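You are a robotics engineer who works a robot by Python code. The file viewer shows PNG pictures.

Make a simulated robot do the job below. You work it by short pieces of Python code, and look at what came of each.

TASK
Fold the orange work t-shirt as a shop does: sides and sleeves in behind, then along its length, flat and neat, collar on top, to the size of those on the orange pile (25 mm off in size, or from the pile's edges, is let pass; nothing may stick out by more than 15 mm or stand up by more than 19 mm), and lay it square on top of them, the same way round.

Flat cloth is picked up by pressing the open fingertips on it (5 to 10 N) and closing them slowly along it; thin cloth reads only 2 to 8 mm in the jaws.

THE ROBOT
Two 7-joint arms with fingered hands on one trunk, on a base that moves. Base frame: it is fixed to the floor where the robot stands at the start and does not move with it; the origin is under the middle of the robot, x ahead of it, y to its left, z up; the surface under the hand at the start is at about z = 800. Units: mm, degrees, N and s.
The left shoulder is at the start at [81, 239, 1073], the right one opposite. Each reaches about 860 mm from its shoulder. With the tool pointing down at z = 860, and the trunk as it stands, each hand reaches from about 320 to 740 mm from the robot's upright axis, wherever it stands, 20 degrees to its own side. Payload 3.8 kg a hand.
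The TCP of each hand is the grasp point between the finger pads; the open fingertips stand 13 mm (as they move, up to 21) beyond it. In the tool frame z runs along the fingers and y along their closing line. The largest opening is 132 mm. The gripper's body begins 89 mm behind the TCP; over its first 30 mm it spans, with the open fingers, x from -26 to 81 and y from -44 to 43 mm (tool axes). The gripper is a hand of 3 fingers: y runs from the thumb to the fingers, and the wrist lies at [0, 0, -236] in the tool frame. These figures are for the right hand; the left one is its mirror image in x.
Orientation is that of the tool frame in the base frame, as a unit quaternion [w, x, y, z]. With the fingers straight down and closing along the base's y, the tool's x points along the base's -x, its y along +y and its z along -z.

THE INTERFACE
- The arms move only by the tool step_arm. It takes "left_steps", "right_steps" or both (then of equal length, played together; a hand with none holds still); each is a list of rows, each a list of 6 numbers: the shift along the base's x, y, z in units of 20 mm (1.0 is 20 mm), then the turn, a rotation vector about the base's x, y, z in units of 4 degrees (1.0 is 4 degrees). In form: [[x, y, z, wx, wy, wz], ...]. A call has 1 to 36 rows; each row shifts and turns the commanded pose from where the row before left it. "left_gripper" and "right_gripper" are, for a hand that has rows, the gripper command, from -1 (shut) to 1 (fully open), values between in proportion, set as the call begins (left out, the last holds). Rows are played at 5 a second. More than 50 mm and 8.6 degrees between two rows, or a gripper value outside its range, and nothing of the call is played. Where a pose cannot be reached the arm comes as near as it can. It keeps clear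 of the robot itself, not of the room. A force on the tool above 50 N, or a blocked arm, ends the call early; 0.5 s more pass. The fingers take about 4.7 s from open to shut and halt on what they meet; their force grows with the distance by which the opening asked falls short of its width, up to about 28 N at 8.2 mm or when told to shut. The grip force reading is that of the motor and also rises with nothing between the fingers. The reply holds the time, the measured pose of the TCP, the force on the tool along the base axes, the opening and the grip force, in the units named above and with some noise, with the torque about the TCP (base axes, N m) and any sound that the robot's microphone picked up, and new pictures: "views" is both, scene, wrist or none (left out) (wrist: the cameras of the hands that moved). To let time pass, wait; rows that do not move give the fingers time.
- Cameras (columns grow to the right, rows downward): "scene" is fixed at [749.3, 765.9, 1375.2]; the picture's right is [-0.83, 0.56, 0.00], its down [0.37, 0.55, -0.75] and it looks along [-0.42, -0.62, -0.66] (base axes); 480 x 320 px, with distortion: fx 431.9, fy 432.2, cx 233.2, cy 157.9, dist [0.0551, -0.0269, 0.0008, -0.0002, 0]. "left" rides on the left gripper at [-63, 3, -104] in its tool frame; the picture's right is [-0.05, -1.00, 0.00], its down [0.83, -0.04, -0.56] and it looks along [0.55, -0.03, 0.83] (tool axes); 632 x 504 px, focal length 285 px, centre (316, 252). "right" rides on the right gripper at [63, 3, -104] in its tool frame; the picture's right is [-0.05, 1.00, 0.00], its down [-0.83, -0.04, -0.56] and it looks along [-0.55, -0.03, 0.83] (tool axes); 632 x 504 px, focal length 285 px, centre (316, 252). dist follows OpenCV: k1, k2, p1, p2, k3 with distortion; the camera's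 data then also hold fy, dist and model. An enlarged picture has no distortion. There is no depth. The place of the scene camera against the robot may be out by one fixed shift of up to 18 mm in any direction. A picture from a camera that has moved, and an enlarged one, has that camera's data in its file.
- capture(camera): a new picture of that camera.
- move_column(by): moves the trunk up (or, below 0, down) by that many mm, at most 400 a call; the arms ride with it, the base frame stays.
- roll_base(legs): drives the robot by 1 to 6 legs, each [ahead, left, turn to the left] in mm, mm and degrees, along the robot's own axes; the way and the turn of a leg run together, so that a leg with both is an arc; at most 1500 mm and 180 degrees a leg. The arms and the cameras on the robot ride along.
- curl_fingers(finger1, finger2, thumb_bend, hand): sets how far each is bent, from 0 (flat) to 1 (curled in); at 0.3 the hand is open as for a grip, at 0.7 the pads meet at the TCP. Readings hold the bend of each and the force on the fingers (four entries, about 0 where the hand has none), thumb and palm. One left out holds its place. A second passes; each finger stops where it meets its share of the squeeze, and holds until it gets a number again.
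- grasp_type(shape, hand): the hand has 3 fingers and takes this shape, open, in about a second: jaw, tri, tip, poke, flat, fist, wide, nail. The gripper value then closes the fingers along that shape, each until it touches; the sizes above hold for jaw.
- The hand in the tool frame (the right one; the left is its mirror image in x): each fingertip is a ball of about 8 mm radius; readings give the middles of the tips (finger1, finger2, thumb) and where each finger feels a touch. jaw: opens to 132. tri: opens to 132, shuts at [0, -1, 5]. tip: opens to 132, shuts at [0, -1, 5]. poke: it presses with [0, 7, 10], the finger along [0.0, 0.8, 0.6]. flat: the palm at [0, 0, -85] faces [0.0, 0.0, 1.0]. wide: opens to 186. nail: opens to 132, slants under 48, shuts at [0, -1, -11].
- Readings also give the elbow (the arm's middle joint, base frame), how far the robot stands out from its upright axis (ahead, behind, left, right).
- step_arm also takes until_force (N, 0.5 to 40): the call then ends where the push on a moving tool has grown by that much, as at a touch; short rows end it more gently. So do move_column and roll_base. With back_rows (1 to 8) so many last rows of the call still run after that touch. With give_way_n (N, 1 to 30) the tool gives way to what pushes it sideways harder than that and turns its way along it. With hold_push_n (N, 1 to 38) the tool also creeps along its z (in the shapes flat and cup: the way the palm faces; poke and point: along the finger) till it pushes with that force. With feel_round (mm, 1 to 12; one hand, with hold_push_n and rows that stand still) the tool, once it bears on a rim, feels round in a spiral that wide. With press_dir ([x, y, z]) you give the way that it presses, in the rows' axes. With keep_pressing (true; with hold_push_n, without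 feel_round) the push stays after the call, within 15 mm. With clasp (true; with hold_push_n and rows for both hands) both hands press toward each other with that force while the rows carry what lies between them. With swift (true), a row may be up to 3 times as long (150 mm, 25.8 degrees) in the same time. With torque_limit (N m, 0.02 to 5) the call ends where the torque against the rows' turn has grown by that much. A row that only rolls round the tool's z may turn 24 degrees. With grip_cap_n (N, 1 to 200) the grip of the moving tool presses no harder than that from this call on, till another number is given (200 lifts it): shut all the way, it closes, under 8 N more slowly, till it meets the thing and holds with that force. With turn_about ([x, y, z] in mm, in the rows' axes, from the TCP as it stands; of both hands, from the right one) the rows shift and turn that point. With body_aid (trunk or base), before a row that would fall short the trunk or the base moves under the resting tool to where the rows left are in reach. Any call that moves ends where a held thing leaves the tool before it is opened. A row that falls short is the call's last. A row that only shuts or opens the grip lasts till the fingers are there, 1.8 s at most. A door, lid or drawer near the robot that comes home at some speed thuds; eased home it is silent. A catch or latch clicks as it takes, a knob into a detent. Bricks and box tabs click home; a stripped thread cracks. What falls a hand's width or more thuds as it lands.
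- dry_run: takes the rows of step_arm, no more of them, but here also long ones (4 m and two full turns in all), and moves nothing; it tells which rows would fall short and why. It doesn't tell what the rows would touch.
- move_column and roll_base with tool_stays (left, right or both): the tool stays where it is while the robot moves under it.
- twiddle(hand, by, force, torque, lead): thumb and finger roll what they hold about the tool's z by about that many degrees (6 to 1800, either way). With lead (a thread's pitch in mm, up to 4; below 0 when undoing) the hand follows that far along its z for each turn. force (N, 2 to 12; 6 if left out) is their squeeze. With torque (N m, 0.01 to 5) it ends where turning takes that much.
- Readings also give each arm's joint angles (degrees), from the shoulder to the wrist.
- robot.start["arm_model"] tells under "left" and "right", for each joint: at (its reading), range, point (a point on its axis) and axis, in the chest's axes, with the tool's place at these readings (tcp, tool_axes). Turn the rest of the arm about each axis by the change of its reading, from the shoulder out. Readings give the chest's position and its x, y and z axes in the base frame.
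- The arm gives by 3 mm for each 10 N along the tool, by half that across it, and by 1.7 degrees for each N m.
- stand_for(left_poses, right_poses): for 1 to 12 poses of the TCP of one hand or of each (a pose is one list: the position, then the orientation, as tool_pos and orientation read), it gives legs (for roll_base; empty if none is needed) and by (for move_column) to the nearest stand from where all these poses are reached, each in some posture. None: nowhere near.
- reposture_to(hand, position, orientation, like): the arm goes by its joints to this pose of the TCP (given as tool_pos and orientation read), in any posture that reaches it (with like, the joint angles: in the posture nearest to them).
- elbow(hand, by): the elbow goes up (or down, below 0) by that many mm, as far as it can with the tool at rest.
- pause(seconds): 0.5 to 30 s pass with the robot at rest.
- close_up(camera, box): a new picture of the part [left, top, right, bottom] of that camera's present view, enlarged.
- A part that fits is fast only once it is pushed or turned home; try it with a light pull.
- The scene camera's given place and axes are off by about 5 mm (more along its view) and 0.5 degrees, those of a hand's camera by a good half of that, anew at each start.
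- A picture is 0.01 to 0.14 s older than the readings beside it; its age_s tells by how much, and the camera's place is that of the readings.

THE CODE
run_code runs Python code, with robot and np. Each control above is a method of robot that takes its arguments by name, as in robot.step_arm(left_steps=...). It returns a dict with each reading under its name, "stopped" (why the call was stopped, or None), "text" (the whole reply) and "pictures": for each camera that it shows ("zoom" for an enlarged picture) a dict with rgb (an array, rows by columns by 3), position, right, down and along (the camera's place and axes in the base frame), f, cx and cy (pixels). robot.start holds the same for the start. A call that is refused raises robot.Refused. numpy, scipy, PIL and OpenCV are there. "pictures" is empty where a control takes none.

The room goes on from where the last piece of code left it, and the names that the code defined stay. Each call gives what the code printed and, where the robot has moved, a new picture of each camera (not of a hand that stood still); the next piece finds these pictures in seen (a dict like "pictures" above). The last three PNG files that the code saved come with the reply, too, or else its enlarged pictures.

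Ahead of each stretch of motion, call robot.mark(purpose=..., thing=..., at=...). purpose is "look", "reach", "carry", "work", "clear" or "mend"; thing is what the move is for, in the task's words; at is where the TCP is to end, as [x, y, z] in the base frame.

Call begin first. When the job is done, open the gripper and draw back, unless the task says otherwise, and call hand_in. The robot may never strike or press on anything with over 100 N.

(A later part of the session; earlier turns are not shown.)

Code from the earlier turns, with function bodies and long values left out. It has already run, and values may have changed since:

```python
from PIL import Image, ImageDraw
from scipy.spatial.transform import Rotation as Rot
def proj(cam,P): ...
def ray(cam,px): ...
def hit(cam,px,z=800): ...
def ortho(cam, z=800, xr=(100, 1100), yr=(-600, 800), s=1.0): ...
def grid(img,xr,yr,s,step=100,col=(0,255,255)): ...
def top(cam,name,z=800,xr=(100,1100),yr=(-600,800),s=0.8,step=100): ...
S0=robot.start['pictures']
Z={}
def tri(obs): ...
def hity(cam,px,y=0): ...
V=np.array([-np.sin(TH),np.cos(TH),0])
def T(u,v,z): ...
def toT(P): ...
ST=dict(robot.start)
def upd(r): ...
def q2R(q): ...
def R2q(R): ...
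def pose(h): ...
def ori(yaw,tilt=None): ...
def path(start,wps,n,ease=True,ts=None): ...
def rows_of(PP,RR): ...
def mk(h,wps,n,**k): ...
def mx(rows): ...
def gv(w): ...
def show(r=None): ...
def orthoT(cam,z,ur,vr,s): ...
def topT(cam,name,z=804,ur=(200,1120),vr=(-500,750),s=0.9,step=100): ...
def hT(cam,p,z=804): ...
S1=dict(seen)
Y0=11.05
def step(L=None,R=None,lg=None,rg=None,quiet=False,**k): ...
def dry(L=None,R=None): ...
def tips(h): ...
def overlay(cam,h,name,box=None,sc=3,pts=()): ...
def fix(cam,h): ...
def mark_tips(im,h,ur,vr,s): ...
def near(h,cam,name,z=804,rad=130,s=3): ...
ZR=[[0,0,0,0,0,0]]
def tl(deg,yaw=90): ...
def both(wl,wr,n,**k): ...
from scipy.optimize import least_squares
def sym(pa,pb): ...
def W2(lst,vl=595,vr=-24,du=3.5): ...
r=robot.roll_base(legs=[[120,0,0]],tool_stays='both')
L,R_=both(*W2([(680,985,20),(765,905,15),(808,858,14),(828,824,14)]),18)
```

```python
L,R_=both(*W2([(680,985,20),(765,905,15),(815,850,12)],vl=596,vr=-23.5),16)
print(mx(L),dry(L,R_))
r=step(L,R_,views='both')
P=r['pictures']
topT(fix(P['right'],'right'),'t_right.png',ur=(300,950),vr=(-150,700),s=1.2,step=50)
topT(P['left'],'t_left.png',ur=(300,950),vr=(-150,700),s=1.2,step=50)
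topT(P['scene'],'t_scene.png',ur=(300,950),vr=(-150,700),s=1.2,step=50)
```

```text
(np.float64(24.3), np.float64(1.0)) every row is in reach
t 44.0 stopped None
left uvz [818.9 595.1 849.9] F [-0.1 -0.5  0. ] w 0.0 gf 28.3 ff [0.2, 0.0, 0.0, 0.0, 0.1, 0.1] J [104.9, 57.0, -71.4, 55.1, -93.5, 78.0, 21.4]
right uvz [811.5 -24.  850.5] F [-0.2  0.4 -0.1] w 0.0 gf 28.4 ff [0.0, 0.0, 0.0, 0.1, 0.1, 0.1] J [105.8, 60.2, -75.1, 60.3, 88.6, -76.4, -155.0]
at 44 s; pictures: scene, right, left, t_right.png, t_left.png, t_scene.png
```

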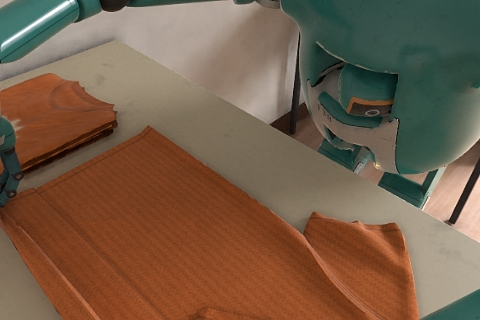

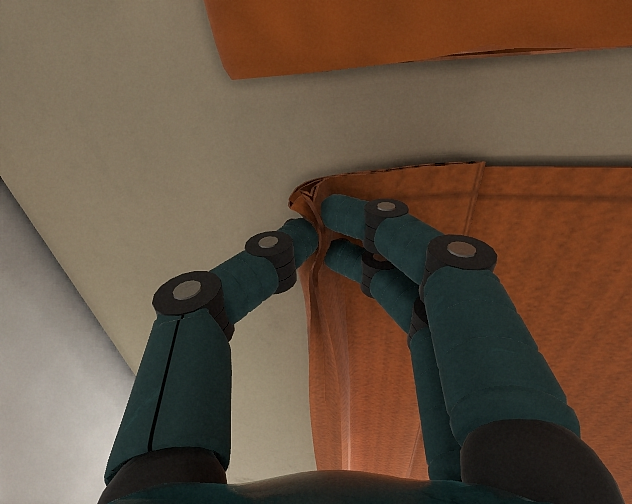

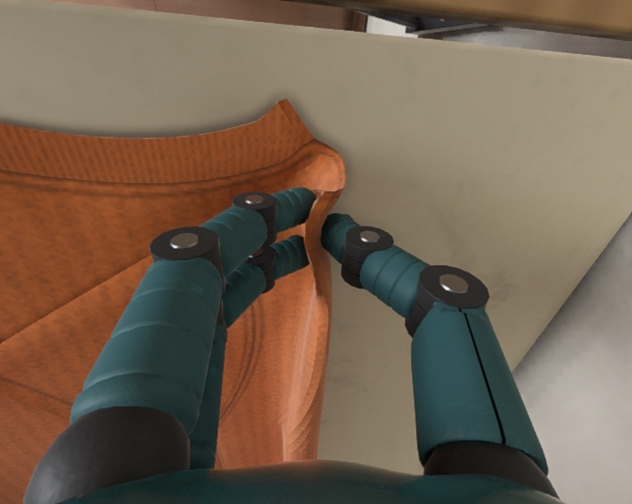

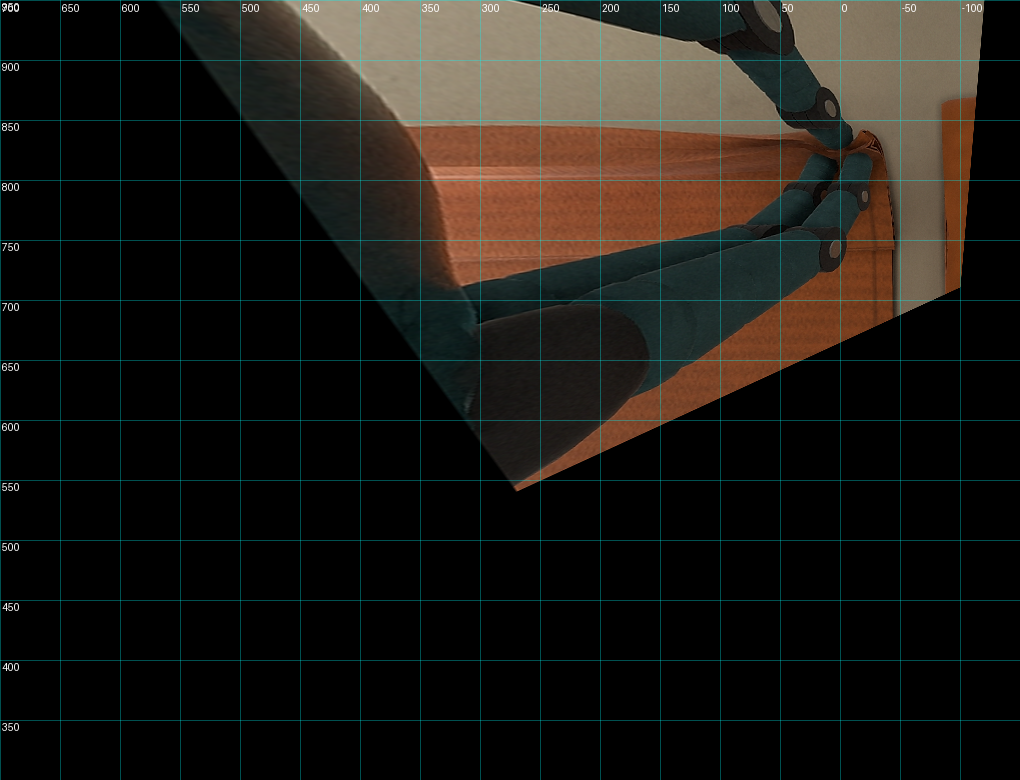

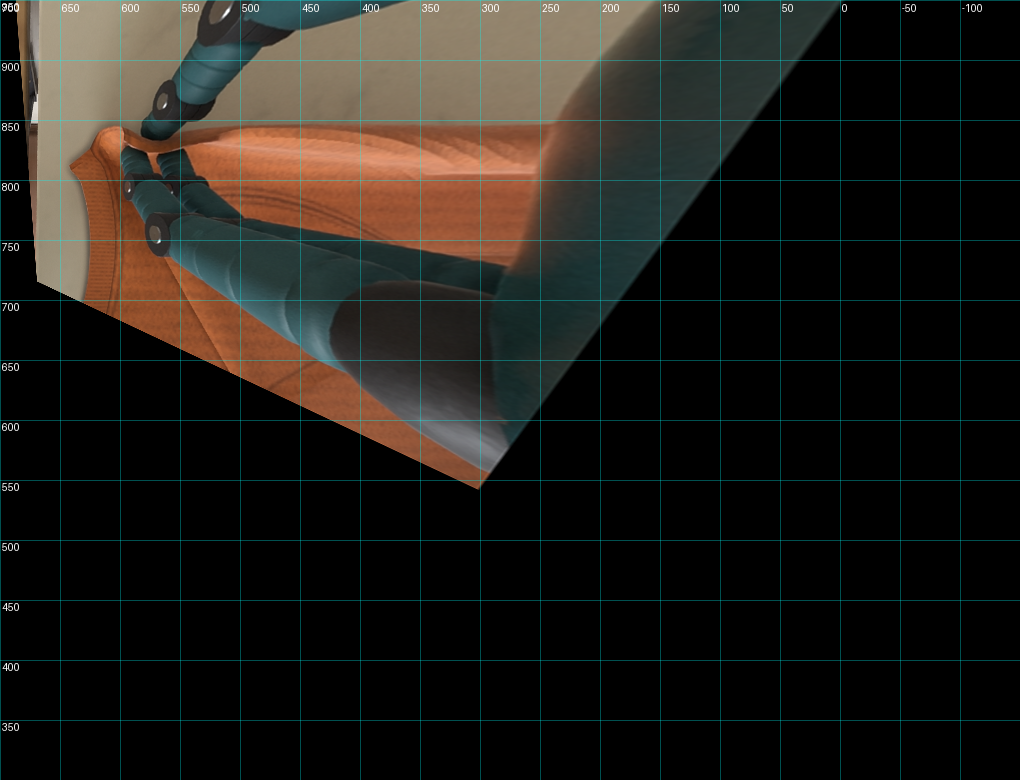

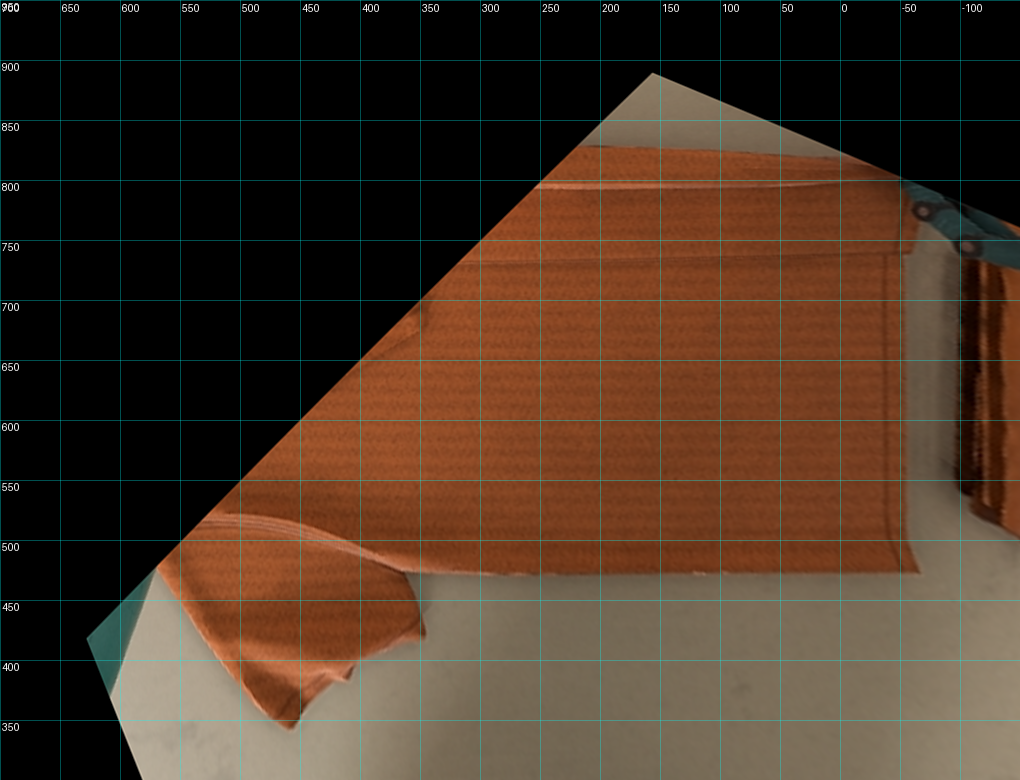

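```python
L,R_=both(*W2([(832,829,12)],vl=595.5,vr=-24),4)
print(dry(L,R_))
r=step(L,R_,until_force=4)
robot.mark(purpose='clear',thing='orange work t-shirt: first fold',at=[float(x) for x in T(836,595,870)])
r=step(ZR*5,ZR*5,lg=34,rg=34,views='wrist')
for h in('left','right'): Image.fromarray(r['pictures'][h]['rgb']).save(f'z{h}.png')
```

```text
every row is in reach
t 46.2 stopped None
left uvz [835.3 595.5 830. ] F [-0.6 -0.5  0.2] w 0.0 gf 27.8 ff [0.0, 0.0, 0.1, 0.1, 0.1, 0.0] J [104.5, 51.8, -71.6, 45.2, -93.4, 76.4, 16.6]
right uvz [828.3 -24.5 829.1] F [-0.3  0.5  0.1] w 0.0 gf 27.9 ff [0.1, 0.1, 0.0, 0.1, 0.0, 0.0] J [104.7, 55.3, -74.7, 51.2, 88.7, -75.0, -159.7]
t 48.1 stopped None
left uvz [835.6 595.5 829.8] F [-0.1  0.   0.2] w 29.2 gf 1.4 ff [0.0, 0.1, 0.1, 0.1, 0.1, 0.1] J [104.5, 51.8, -71.6, 45.2, -93.4, 76.4, 16.6]
right uvz [828.4 -24.6 828.8] F [ 0.3 -0.2  0.1] w 34.0 gf 0.0 ff [0.0, 0.1, 0.0, 0.0, 0.0, 0.0] J [104.6, 55.3, -74.6, 51.2, 88.7, -75.0, -160.2]
at 48 s; pictures: scene, right, left, zleft.png, zright.png
```

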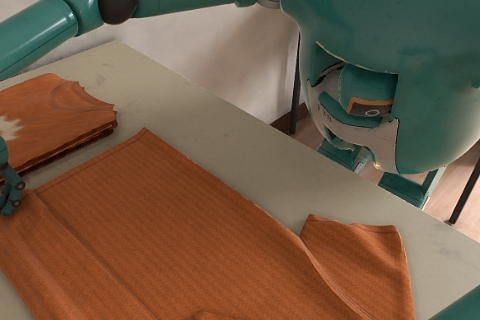

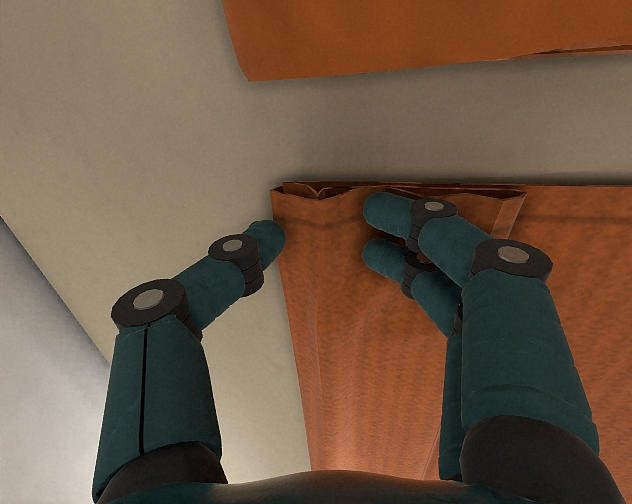

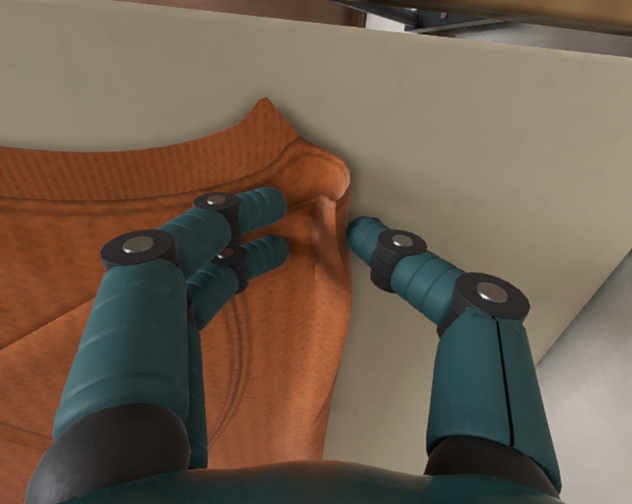

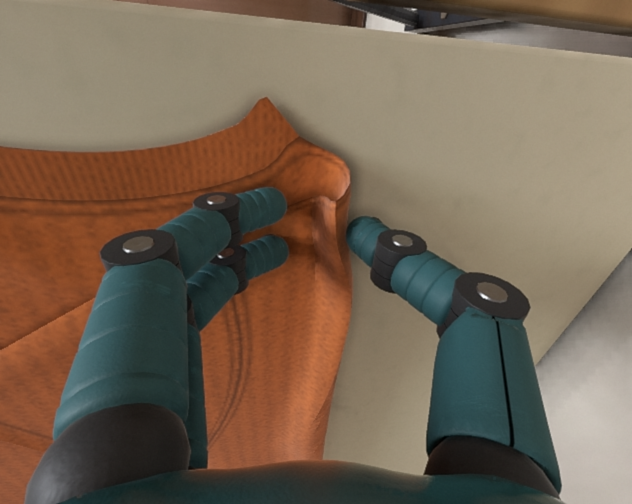

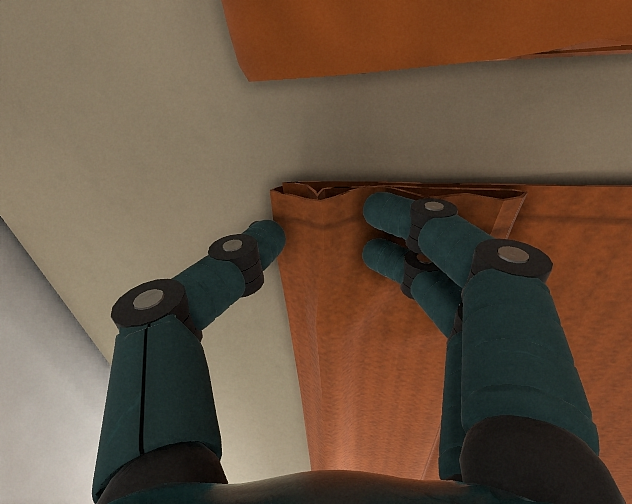

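```python
L,R_=both([(T(839,595,870),tl(12)),(T(740,580,960),tl(8)),(T(560,530,1010),tl(0))],[(T(832,-24,870),tl(12)),(T(740,-22,960),tl(8)),(T(560,-15,1010),tl(0))],16)
print(mx(L),dry(L,R_))
robot.mark(purpose='reach',thing='orange work t-shirt: second side, at sleeve and hem',at=[float(x) for x in T(420,480,820)])
r=step(L,R_,views='both'); P=S4=r['pictures']
topT(fix(P['right'],'right'),'t_right.png',ur=(300,950),vr=(-150,700),s=1.2,step=50)
topT(P['left'],'t_left.png',ur=(300,950),vr=(-150,700),s=1.2,step=50)
topT(P['scene'],'t_scene.png',ur=(300,950),vr=(-150,700),s=1.2,step=50)
```

```text
(np.float64(32.6), np.float64(1.2)) every row is in reach
t 51.8 stopped None
left uvz [ 560.   530.7 1009.8] F [-0.2 -0.1  0.2] w 36.1 gf 0.1 ff [0.0, 0.0, 0.0, 0.1, 0.1, 0.0] J [117.0, 82.7, -63.4, 112.0, -69.7, 102.5, 59.5]
right uvz [ 560.1  -15.5 1010. ] F [ 0.4  0.  -0.6] w 34.0 gf 0.2 ff [0.0, 0.0, 0.0, 0.0, 0.0, 0.0] J [117.4, 91.5, -66.8, 111.5, 110.7, -101.3, -129.2]
at 52 s; pictures: scene, right, left, t_right.png, t_left.png, t_scene.png
```

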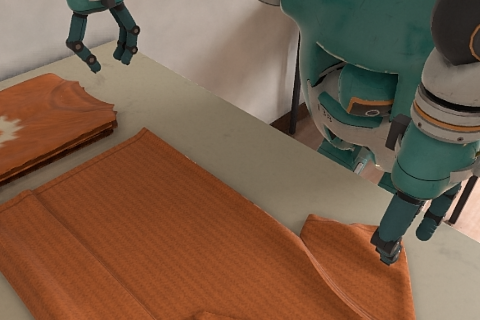

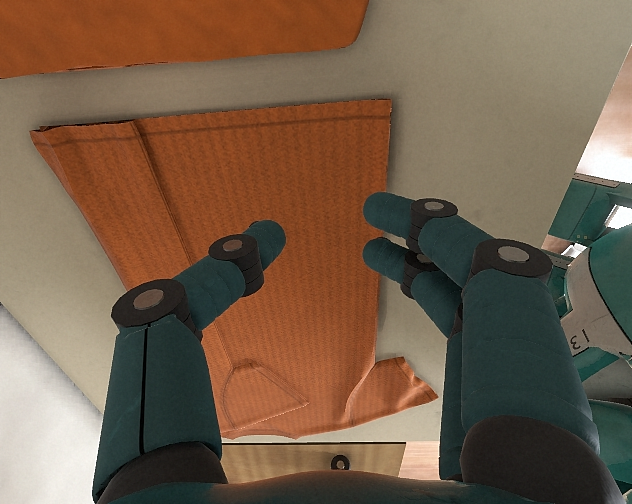

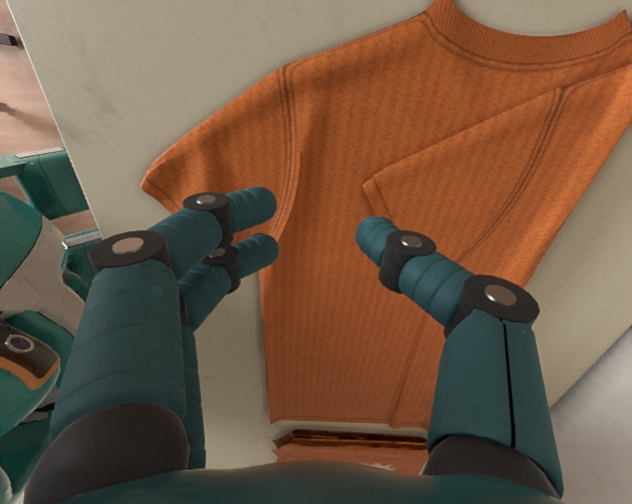

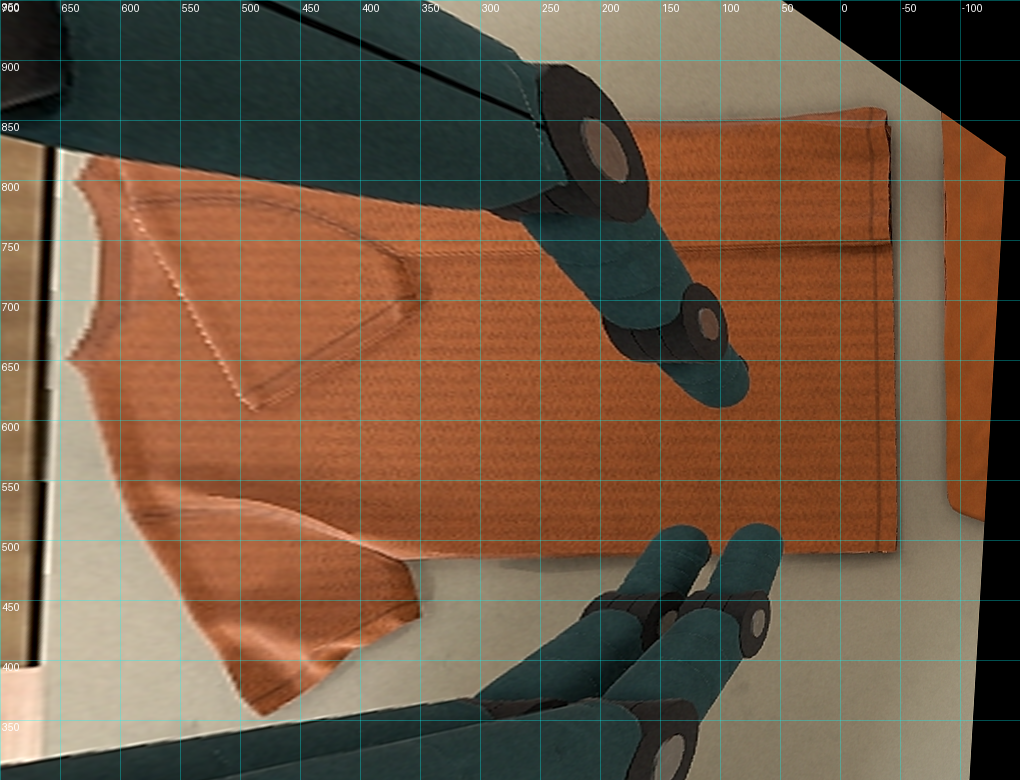

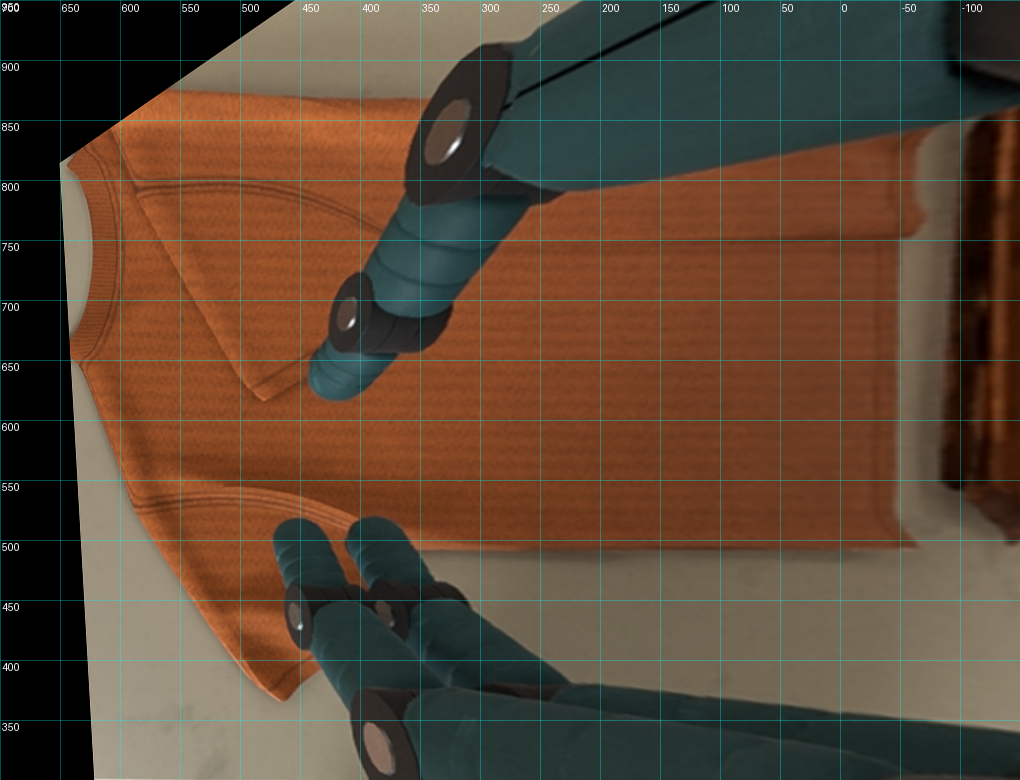

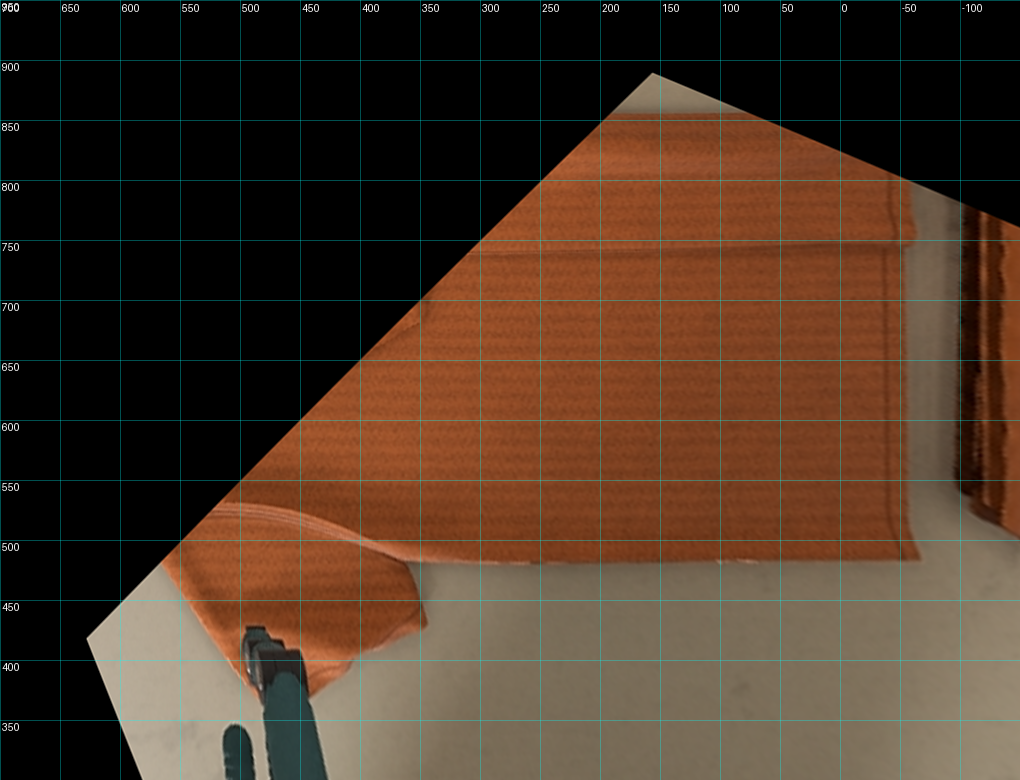

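```python
ZZ={}
for n,h,b in(('a','scene',[270,180,440,320]),('b','right',[320,330,460,450]),('c','left',[120,40,330,250]),('d','scene',[0,100,200,240]),('e','left',[250,390,450,470])):
    z=robot.close_up(camera=h,box=b)['pictures']['zoom']; ZZ[n]=fix(z,h)
def sheet(ims,name,cols=2):
    w=max(i.shape[1] for i in ims); h=max(i.shape[0] for i in ims); rows=-(-len(ims)//cols)
    S=np.zeros((rows*h,cols*w,3),np.uint8)
    for k,i in enumerate(ims): S[(k//cols)*h:(k//cols)*h+i.shape[0],(k%cols)*w:(k%cols)*w+i.shape[1]]=i
    Image.fromarray(S).save(name)
sheet([ZZ[k]['rgb'] for k in 'abcd'],'s1.png'); Image.fromarray(ZZ['e']['rgb']).save('s2.png')
cr=fix(S4['right'],'right'); cl=S4['left']; cs=S4['scene']
for n,o in [('hem near',[(cr,(391,99)),(cl,(271,423))]),('hem near s',[(cr,(391,99)),(cs,(144,127))]),('tip',[(cr,(438,397)),(cl,(141,186))]),('folded tip',[(cr,(308,403)),(cl,(362,184))]),('flap corner',[(cr,(134,120)),(cl,(389,425))]),('cuff low',[(cr,(403,357)),(cs,(309,214))])]:
    p,e=tri(o); print(n,toT(p).round(),e)
```

```text
hem near [495. -47. 811.] [2.8, 2.8]
hem near s [494. -48. 819.] [0.2, 0.2]
tip [363. 467. 809.] [5.5, 5.5]
folded tip [612. 484. 808.] [2.6, 2.6]
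flap corner [747. -42. 809.] [3.2, 3.2]
cuff low [436. 347. 809.] [1.3, 1.3]
at 52 s; pictures: s1.png, s2.png
```

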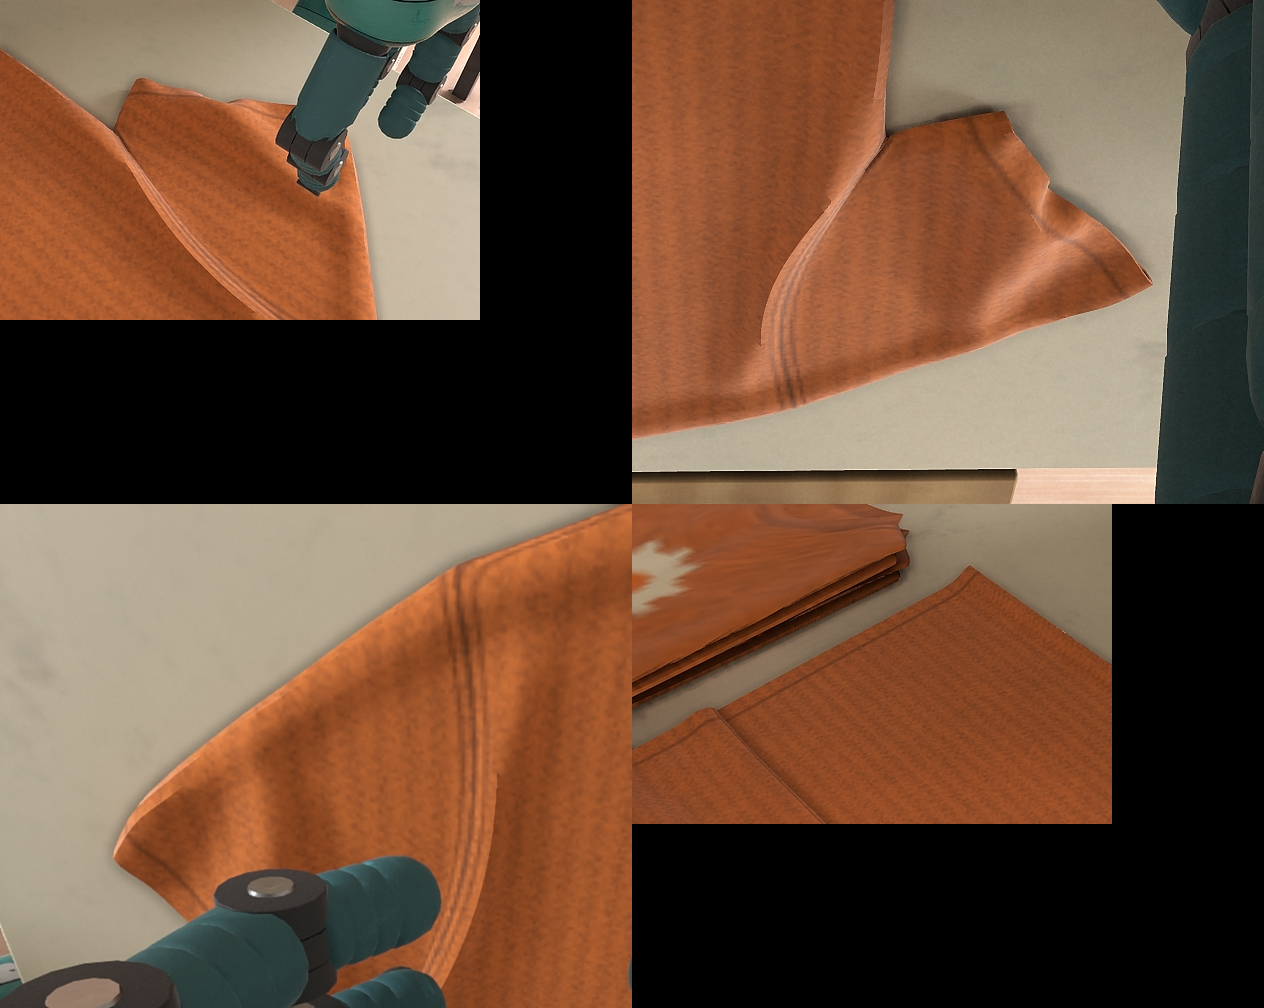

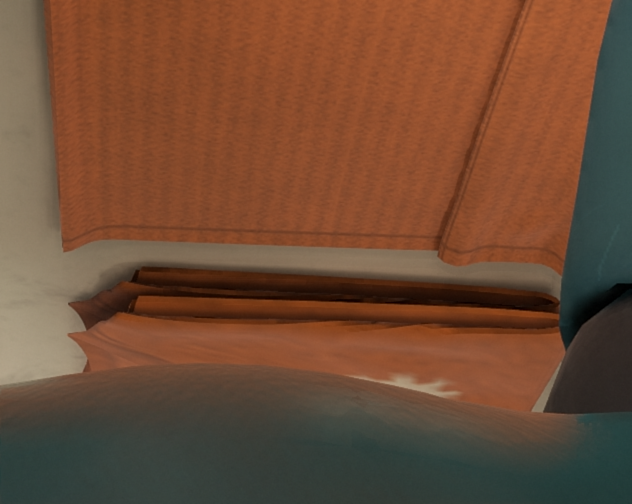

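```python
L,R_=both([(T(440,485,930),tl(3)),(T(393,463,842),tl(3))],[(T(520,-20,930),tl(3)),(T(502,-22,842),tl(3))],12)
print(mx(L),dry(L,R_))
L2,R2=both([(T(440,485,930),tl(3)),(T(393,463,815),tl(3)),(T(440,463,940),tl(3)),(T(600,463,1020),tl(0)),(T(760,463,940),tl(0)),(T(805,463,830),tl(0))],[(T(520,-20,930),tl(3)),(T(502,-22,815),tl(3)),(T(520,-22,870),tl(0)),(T(585,-22,900),tl(-10)),(T(650,-22,870),tl(-20)),(T(670,-22,830),tl(-25))],30,ts=[0,1,2,3,4,5,6])
print(dry(L2,R2))
```

```text
(np.float64(25.8), np.float64(0.5)) left hand would fall short: row 8, 9, 10, 11, 12 (row 8: joint 4, 6 at its end (1 is at the shoulder); short by 19.0 mm and 0.0 degrees; the last pose is in reach with the trunk moved by 50.0 mm; with body_aid the robot looks for a place from which the rows are in reach)
left hand would fall short: row 8, 9, 10, 11, 12, 13, 14 (row 8: joint 4, 6 at its end (1 is at the shoulder); short by 35.0 mm and 0.0 degrees; another posture of the arm reaches the last pose; with body_aid the robot looks for a place from which the rows are in reach)
at 52 s; pictures: scene
```

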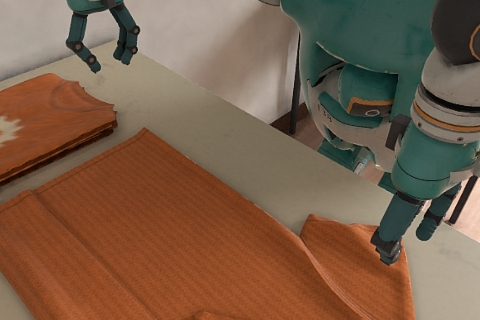

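```python
AM=robot.start['arm_model']
def chest(base,cz=None):
    # base=(u,v,heading rel. table); returns chest position and rotation in the base frame
    Rb=Rot.from_euler('z',Y0+base[2],degrees=True).as_matrix()
    C=np.array([[0.8965,0,-0.443],[0,1,0],[0.443,0,0.8965]]).T
    return T(base[0],base[1],0)+Rb@np.array([42.6,0,1078.]), Rb@C
def fk(h,q,base):
    m=AM[h]; R=np.eye(3); t=np.zeros(3); pts=[]
    for i in range(7):
        p=np.array(m['point'][i]); a=np.array(m['axis'][i]); a=a/np.linalg.norm(a)
        pts.append(R@p+t)
        Ri=Rot.from_rotvec(a*np.radians(q[i]-m['at'][i])).as_matrix()
        t=t+R@(p-Ri@p); R=R@Ri
    cp,cR=chest(base)
    return cp+cR@(R@np.array(m['tcp'])+t), cR@R@np.array(m['tool_axes']).T, [cp+cR@p for p in pts]
B=(109.7,280.4,0.25)
for h in('left','right'):
    p,Rm,pts=fk(h,ST[h+'_joint angles'],B); print(toT(p).round(),toT(pts[3]).round(),toT(ST[h+'_elbow']).round(),toT(pts[1]).round(),toT(pts[5]).round())
def ik(h,P,R,base,q0=None):
    m=AM[h]; lo,hi=np.array(m['range']).T
    if q0 is None: q0=[100,75,-62,90,-88,85,40] if h=='left' else [100,75,-62,90,92,-85,-50]
    q0=np.clip(np.array(q0,float),lo+1,hi-1)
    def f(q):
        p,Rm,_=fk(h,q,base)
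        return np.r_[p-P,300*Rot.from_matrix(Rm@R.as_matrix().T).as_rotvec(),0.01*(q-q0)]
    s=least_squares(f,q0,bounds=(lo,hi),max_nfev=60)
    p,Rm,pts=fk(h,s.x,base)
    return round(float(np.linalg.norm(s.fun[:6])),1),s.x.round(),toT(pts[3]).round()
for b in [(110,280,0),(60,280,0),(70,200,0),(110,150,0),(90,250,-10),(90,280,10)]:
    print(b,ik('left',T(393,463,815),tl(3),b),ik('left',T(805,463,830),tl(10),b))
print(ST['stands out'])
```

```text
[ 561.  527. 1011.] [ 390.  761. 1173.] [ 389.  764. 1172.] [ 198.  515. 1086.] [ 560.  527. 1248.]
[ 560.  -19. 1012.] [ 353. -224. 1178.] [ 353. -221. 1177.] [ 200.   47. 1087.] [ 559.  -18. 1248.]
(110, 280, 0) (40.2, array([  64.,   56.,  -34.,  144., -100.,  115.,   90.]), array([398., 726., 930.])) (0.0, array([106.,  46., -70.,  60., -98.,  81.,  37.]), array([ 507.,  615., 1068.]))
(60, 280, 0) (1.7, array([  62.,   56.,  -31.,  144., -104.,  115.,   86.]), array([340., 733., 930.])) (0.0, array([111.,  31., -71.,  26., -97.,  79.,  19.]), array([ 472.,  529., 1071.]))
(70, 200, 0) (9.2, array([  42.,   64.,   -8.,  144., -103.,  115.,   68.]), array([266., 706., 925.])) (0.0, array([106.,  44., -70.,  38., -96.,  79.,  17.]), array([ 471.,  522., 1069.]))
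(110, 150, 0) (9.9, array([-66., 108.,  77., 144., -96.,  67.,  62.]), array([ 236.,  694., 1164.])) (0.0, array([101.,  58., -68.,  58., -95.,  80.,  23.]), array([ 478.,  550., 1070.]))
(90, 250, -10) (56.6, array([ 37.,  65.,  -5., 144., -98., 115.,  77.]), array([355., 725., 926.])) (0.0, array([ 98.,  65., -68.,  68., -96.,  80.,  37.]), array([ 506.,  614., 1073.]))
(90, 280, 10) (0.0, array([  95.,   62.,  -68.,  143., -100.,   91.,   91.]), array([ 359.,  761., 1052.])) (5.9, array([116.,  14., -72.,  11., -95.,  78.,  12.]), array([ 459.,  494., 1074.]))
[520.0, 280.0, 540.0, 580.0]
at 52 s; pictures: none, as the robot has not moved
```

```python
def rob(cam,px,y,b):
    Rb=Rot.from_euler('z',b[2],degrees=True); o=Rb.inv().apply(cam['position']-[b[0],b[1],0]); d=Rb.inv().apply(ray(cam,px)); return (o+d*(y-o[1])/d[1]).round()
for y in (100,130,160): print(y,rob(S1['left'],(425,248),y,(-63,272.5,11.3)),rob(S0['left'],(428,246),y,(-2.6,.8,-.1)))
print('knee tri',tri([(Z['d'],(160,245)),(Z['e'],(272,82))]))
for b in [(110,280,12),(110,280,15),(100,280,13),(100,300,13),(110,320,15)]:
    print(b,[ik('left',T(393,463,815),tl(3),b)[:2],ik('left',T(805,463,835),tl(15),b)[:2]],[ik('right',T(502,-22,815),tl(3),b,ST['right_joint angles'])[:2],ik('right',T(670,-22,830),tl(-20),b,ST['right_joint angles'])[:2]],'\n')
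def PS(p,R): return [*map(float,p),*map(float,R2q(R))]
print(robot.stand_for(left_poses=[PS(T(393,463,815),tl(3)),PS(T(805,463,835),tl(15))],right_poses=[PS(T(502,-22,815),tl(3)),PS(T(670,-22,830),tl(-20))])['text'])
print(robot.stand_for(left_poses=[PS(T(633,600,820),tl(0,0))],right_poses=[PS(T(833,600,820),tl(0,0))])['text'])
print(robot.stand_for(left_poses=[PS(T(640,-25,820),tl(0,0))],right_poses=[PS(T(800,-25,820),tl(0,0))])['text'])
```

```text
100 [ 45. 100. 498.] [ 65. 100. 516.]
130 [ 82. 130. 559.] [101. 130. 577.]
160 [120. 160. 620.] [137. 160. 637.]
knee tri (array([244.3, 267. , 823.2]), [3.6, 3.6])
(110, 280, 12) [(0.4, array([  73.,   47.,  -44.,  144., -105.,  115.,   88.])), (0.0, array([ 112.,   26.,  -72.,   43., -100.,   76.,   29.]))] [(0.0, array([  98.,  119.,  -90.,  141.,   87.,  -64., -122.])), (0.0, array([  97.,   83.,  -78.,   80.,  108.,  -96., -149.]))] 

(110, 280, 15) [(0.0, array([  96.,   57.,  -69.,  142., -100.,   92.,   91.])), (0.0, array([114.,  18., -72.,  32., -99.,  75.,  24.]))] [(0.0, array([  99.,  124.,  -94.,  143.,   86.,  -62., -123.])), (0.0, array([  96.,   88.,  -79.,   83.,  110.,  -94., -149.]))] 

(100, 280, 13) [(0.0, array([  96.,   59.,  -69.,  142., -100.,   91.,   91.])), (0.0, array([114.,  20., -72.,  31., -99.,  75.,  23.]))] [(0.0, array([  98.,  119.,  -91.,  140.,   87.,  -63., -123.])), (0.0, array([  97.,   83.,  -78.,   78.,  108.,  -96., -151.]))] 

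(100, 300, 13) [(0.0, array([  97.,   54.,  -70.,  141., -100.,   92.,   94.])), (0.0, array([115.,  17., -72.,  28., -99.,  75.,  23.]))] [(0.0, array([  99.,  122.,  -93.,  139.,   88.,  -62., -128.])), (0.0, array([  96.,   84.,  -78.,   76.,  108.,  -96., -153.]))] 

(110, 320, 15) [(0.0, array([  99.,   48.,  -71.,  140., -100.,   94.,   98.])), (0.0, array([116.,  12., -73.,  25., -99.,  75.,  24.]))] [(0.0, array([ 101.,  130.,  -98.,  139.,   88.,  -61., -133.])), (0.0, array([  94.,   91.,  -80.,   80.,  110.,  -94., -155.]))] 

legs: []
by: -200.0
legs: [[75.0, 225.0, 0.0], [0.0, 0.0, 30.0]]
by: 0.0
legs: [[75.0, -300.0, 0.0], [0.0, 0.0, 15.0]]
by: 0.0
at 52 s; pictures: scene
```

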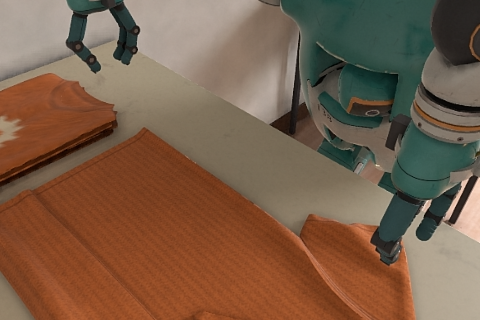

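```python
def base():
    x,y,h=ST['robot x, y, heading']; q=toT([x,y,0]); return (round(q[0],1),round(q[1],1),round(h-Y0,1))
def leg_to(u,v,hd):
    b=base(); dh=hd-b[2]; a=-np.radians(b[2]+dh/2); d=np.array([u-b[0],v-b[1]])
    return [float(d[0]*np.cos(a)-d[1]*np.sin(a)),float(d[0]*np.sin(a)+d[1]*np.cos(a)),float(dh)]
r=robot.roll_base(legs=[leg_to(100,300,13)],tool_stays='both'); show(r); print(base())
L,R_=both([(T(450,490,925),tl(3)),(T(393,463,842),tl(3))],[(T(520,-20,925),tl(3)),(T(502,-22,842),tl(3))],12)
d=dry(L,R_); print(mx(L),d)
if 'every row' in d:
    r=step(L,R_,lg=38,rg=34,views='wrist'); P=S5=r['pictures']
    near('left',P['left'],'nl.png',z=808,rad=110); near('right',P['right'],'nr.png',z=810,rad=110)
```

```text
t 54.4 stopped None
left uvz [ 559.7  532.5 1009.8] F [-0.2  0.1  0.1] w 36.1 gf 0.0 ff [0.0, 0.0, 0.0, 0.1, 0.0, 0.0] J [122.7, 58.8, -66.7, 96.9, -74.1, 103.0, 55.5]
right uvz [ 561.8  -12.7 1010.3] F [0.4 0.1 0.2] w 34.0 gf 0.0 ff [0.1, 0.0, 0.0, 0.0, 0.1, 0.0] J [111.8, 115.4, -66.0, 117.0, 113.8, -100.0, -135.1]
(np.float64(105.1), np.float64(301.2), 13.4)
(np.float64(25.9), np.float64(0.6)) every row is in reach
t 57.2 stopped None
left uvz [392.  463.1 842.2] F [-0.2  0.   0.1] w 39.7 gf 0.3 ff [0.0, 0.0, 0.1, 0.1, 0.0, 0.1] J [111.0, 57.2, -77.3, 141.0, -92.1, 84.3, 95.5]
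right uvz [501.  -22.  841.4] F [-0.1 -0.3  0.4] w 34.0 gf 0.0 ff [0.1, 0.0, 0.0, 0.0, 0.1, 0.1] J [95.0, 125.8, -84.2, 138.9, 94.5, -65.1, -130.7]
at 57 s; pictures: scene, right, left, nl.png, nr.png
```

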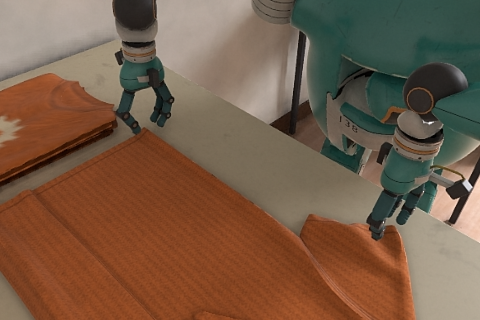

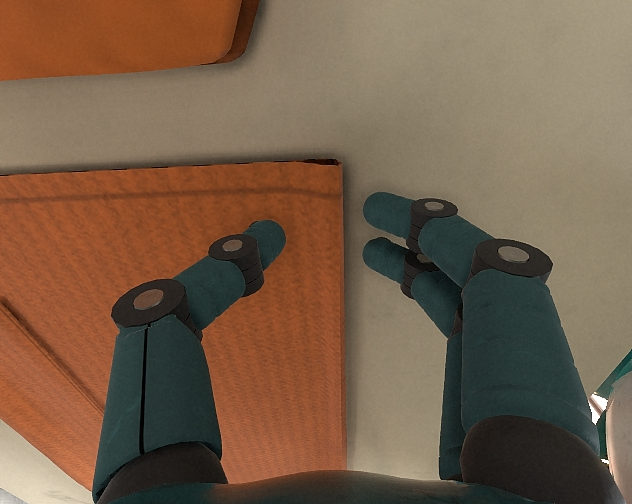

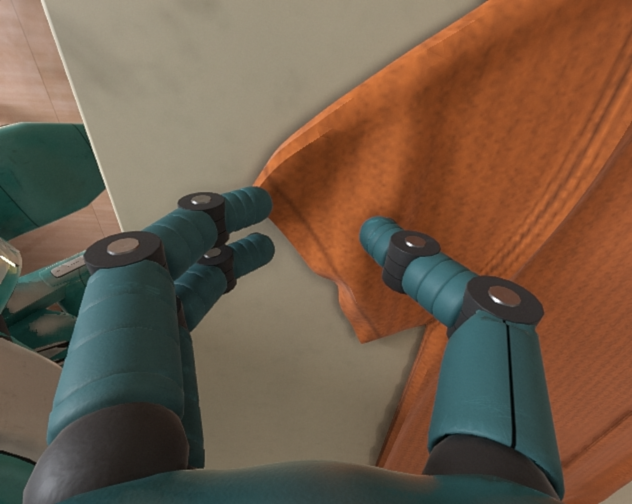

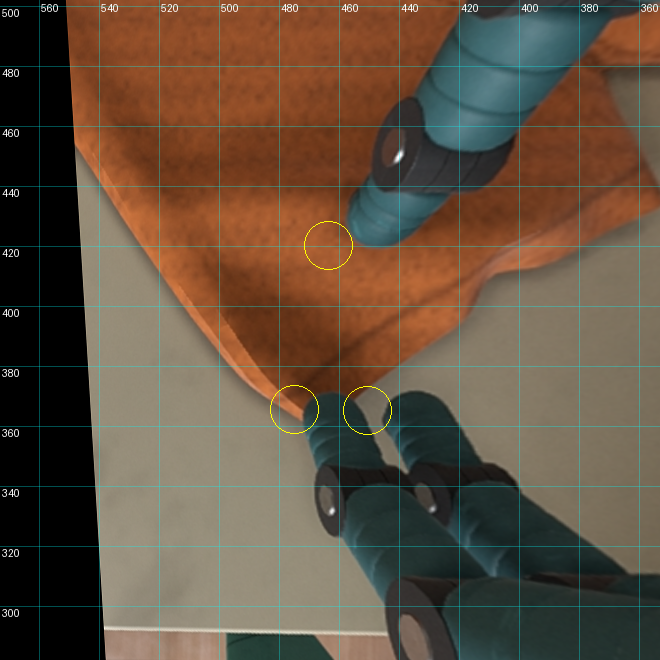

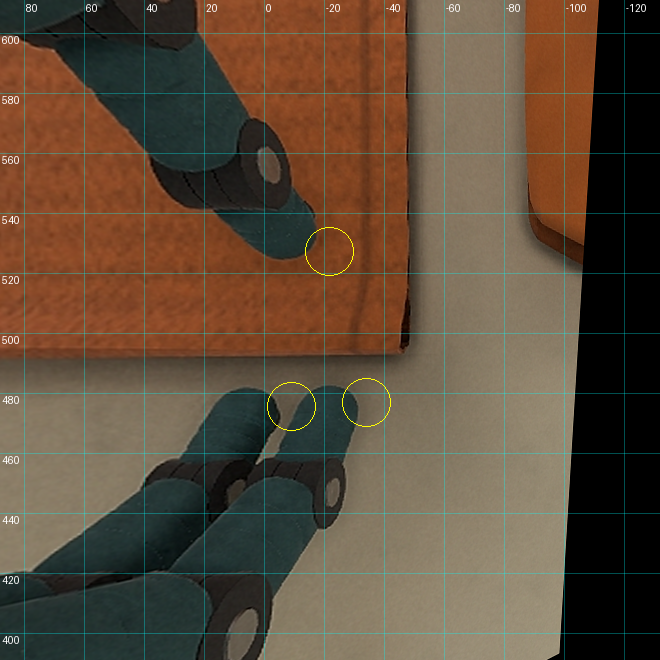

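```python
L,R_=both([(T(384,465,821),tl(3))],[(T(505,-23,821),tl(3))],4)
L2,R2=both([(T(384,465,813),tl(3))],[(T(505,-23,813),tl(3))],4)
d=dry(L2,R2); print(d)
if 'every row' in d:
    r=step(L,R_)
    r=step(ZR*4,ZR*4,hold_push_n=6)
    for h in('left','right'):
        z=robot.close_up(camera=h,box=[200,130,440,320])['pictures']['zoom']; ZZ[h]=z
    sheet([ZZ['left']['rgb'],ZZ['right']['rgb']],'s1.png')
```

```text
every row is in reach
t 58.8 stopped None
left uvz [384.8 465.2 820.4] F [0. 0. 0.] w 39.7 gf 0.1 ff [0.1, 0.1, 0.0, 0.0, 0.0, 0.1] J [108.2, 56.4, -79.7, 142.8, -97.7, 84.1, 97.8]
right uvz [506.1 -22.9 821.2] F [-0.3  0.3  0.2] w 34.0 gf 0.0 ff [0.0, 0.1, 0.0, 0.0, 0.0, 0.0] J [92.7, 123.6, -86.2, 137.8, 91.2, -61.5, -130.0]
t 60.1 stopped None
left uvz [384.1 465.2 815.4] F [-1.1  1.1  8.8] w 38.2 gf 5.2 ff [4.2, 4.0, 0.0, 0.0, 0.0, 0.1] J [107.5, 56.1, -80.1, 142.5, -98.5, 83.9, 97.5]
right uvz [505.9 -22.7 815.9] F [-1.  -0.1  5.4] w 34.2 gf 0.1 ff [1.7, 3.8, 0.0, 0.0, 0.0, 0.0] J [92.0, 122.9, -86.7, 137.5, 90.3, -60.7, -129.5]
at 60 s; pictures: scene, right, left, s1.png
```

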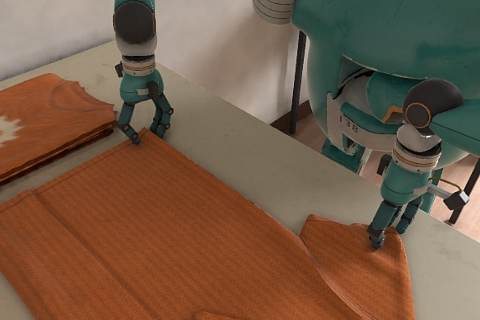

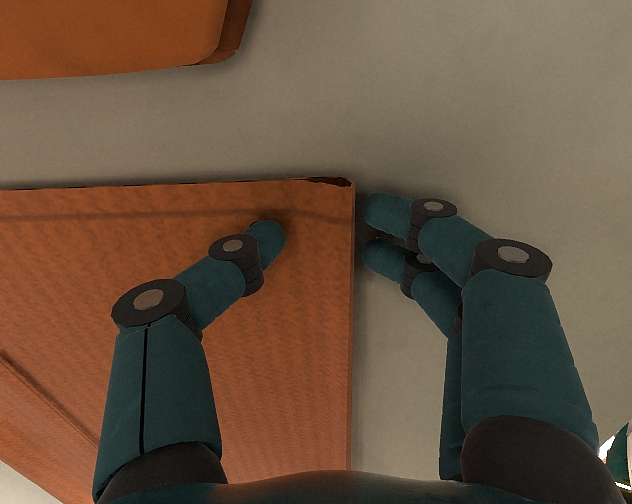

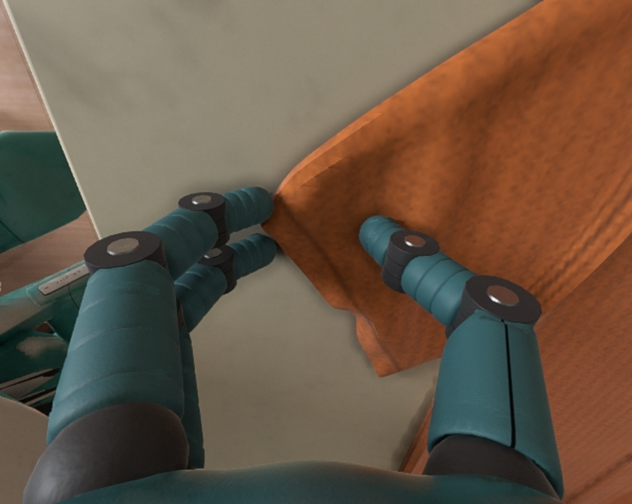

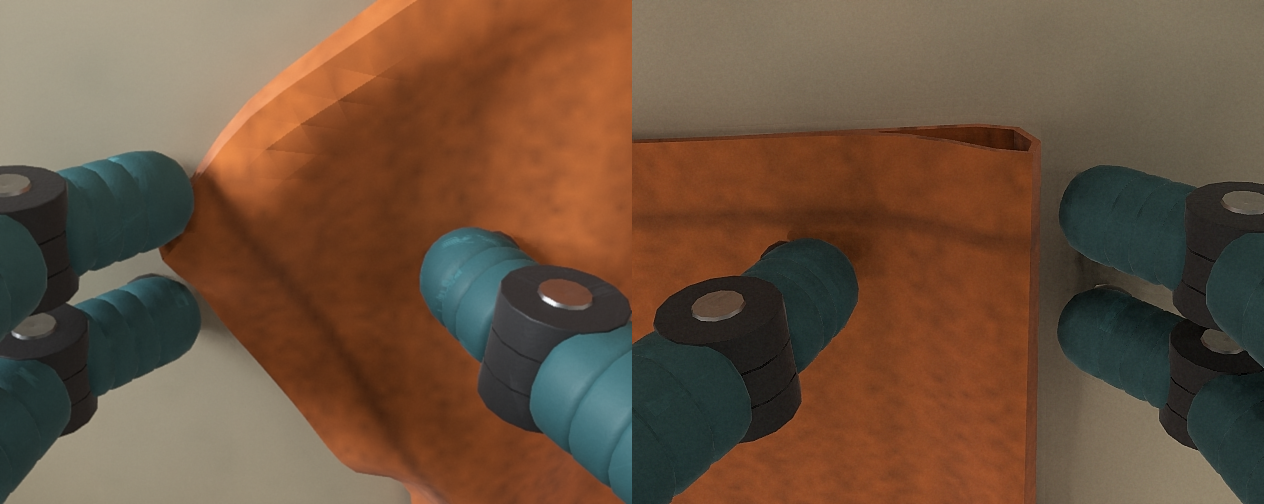

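```python
robot.mark(purpose='work',thing='orange work t-shirt: pinch sleeve tip and hem corner',at=[float(x) for x in ST['left_tool_pos']])
rot=[[0,0,0,*map(float,V*1.3/4)]]*2
r=step(rot+ZR,rot+ZR,hold_push_n=7)
r=step(ZR*8,ZR*8,lg=0,rg=0,hold_push_n=7)
for h in('left','right'):
    z=robot.close_up(camera=h,box=[200,130,440,320])['pictures']['zoom']; ZZ[h]=z
sheet([ZZ['left']['rgb'],ZZ['right']['rgb']],'s1.png')
```

```text
t 61.2 stopped None
left uvz [385.1 464.8 814.9] F [-0.7 -0.3  5.9] w 31.5 gf 0.4 ff [0.0, 2.1, 0.1, 0.1, 0.0, 0.0] J [107.4, 56.1, -79.8, 140.7, -96.2, 83.6, 95.5]
right uvz [506.7 -22.8 815.3] F [-0.3 -0.8  8.3] w 33.4 gf 0.1 ff [2.7, 3.7, 0.0, 0.1, 0.0, 0.0] J [92.1, 121.5, -86.2, 135.6, 93.0, -62.6, -131.0]
t 64.7 stopped None
left uvz [384.6 464.9 812. ] F [-0.7  0.2  6.9] w 8.0 gf 28.0 ff [2.5, 3.0, 0.0, 0.0, 0.0, 0.1] J [107.0, 55.9, -80.0, 140.6, -96.6, 83.6, 95.4]
right uvz [507.3 -22.8 813.5] F [1.4 0.8 6.9] w 2.3 gf 28.3 ff [0.0, 0.0, 0.0, 0.0, 0.0, 0.1] J [91.8, 121.5, -86.3, 135.7, 92.4, -62.0, -130.9]
at 65 s; pictures: scene, right, left, s1.png
```

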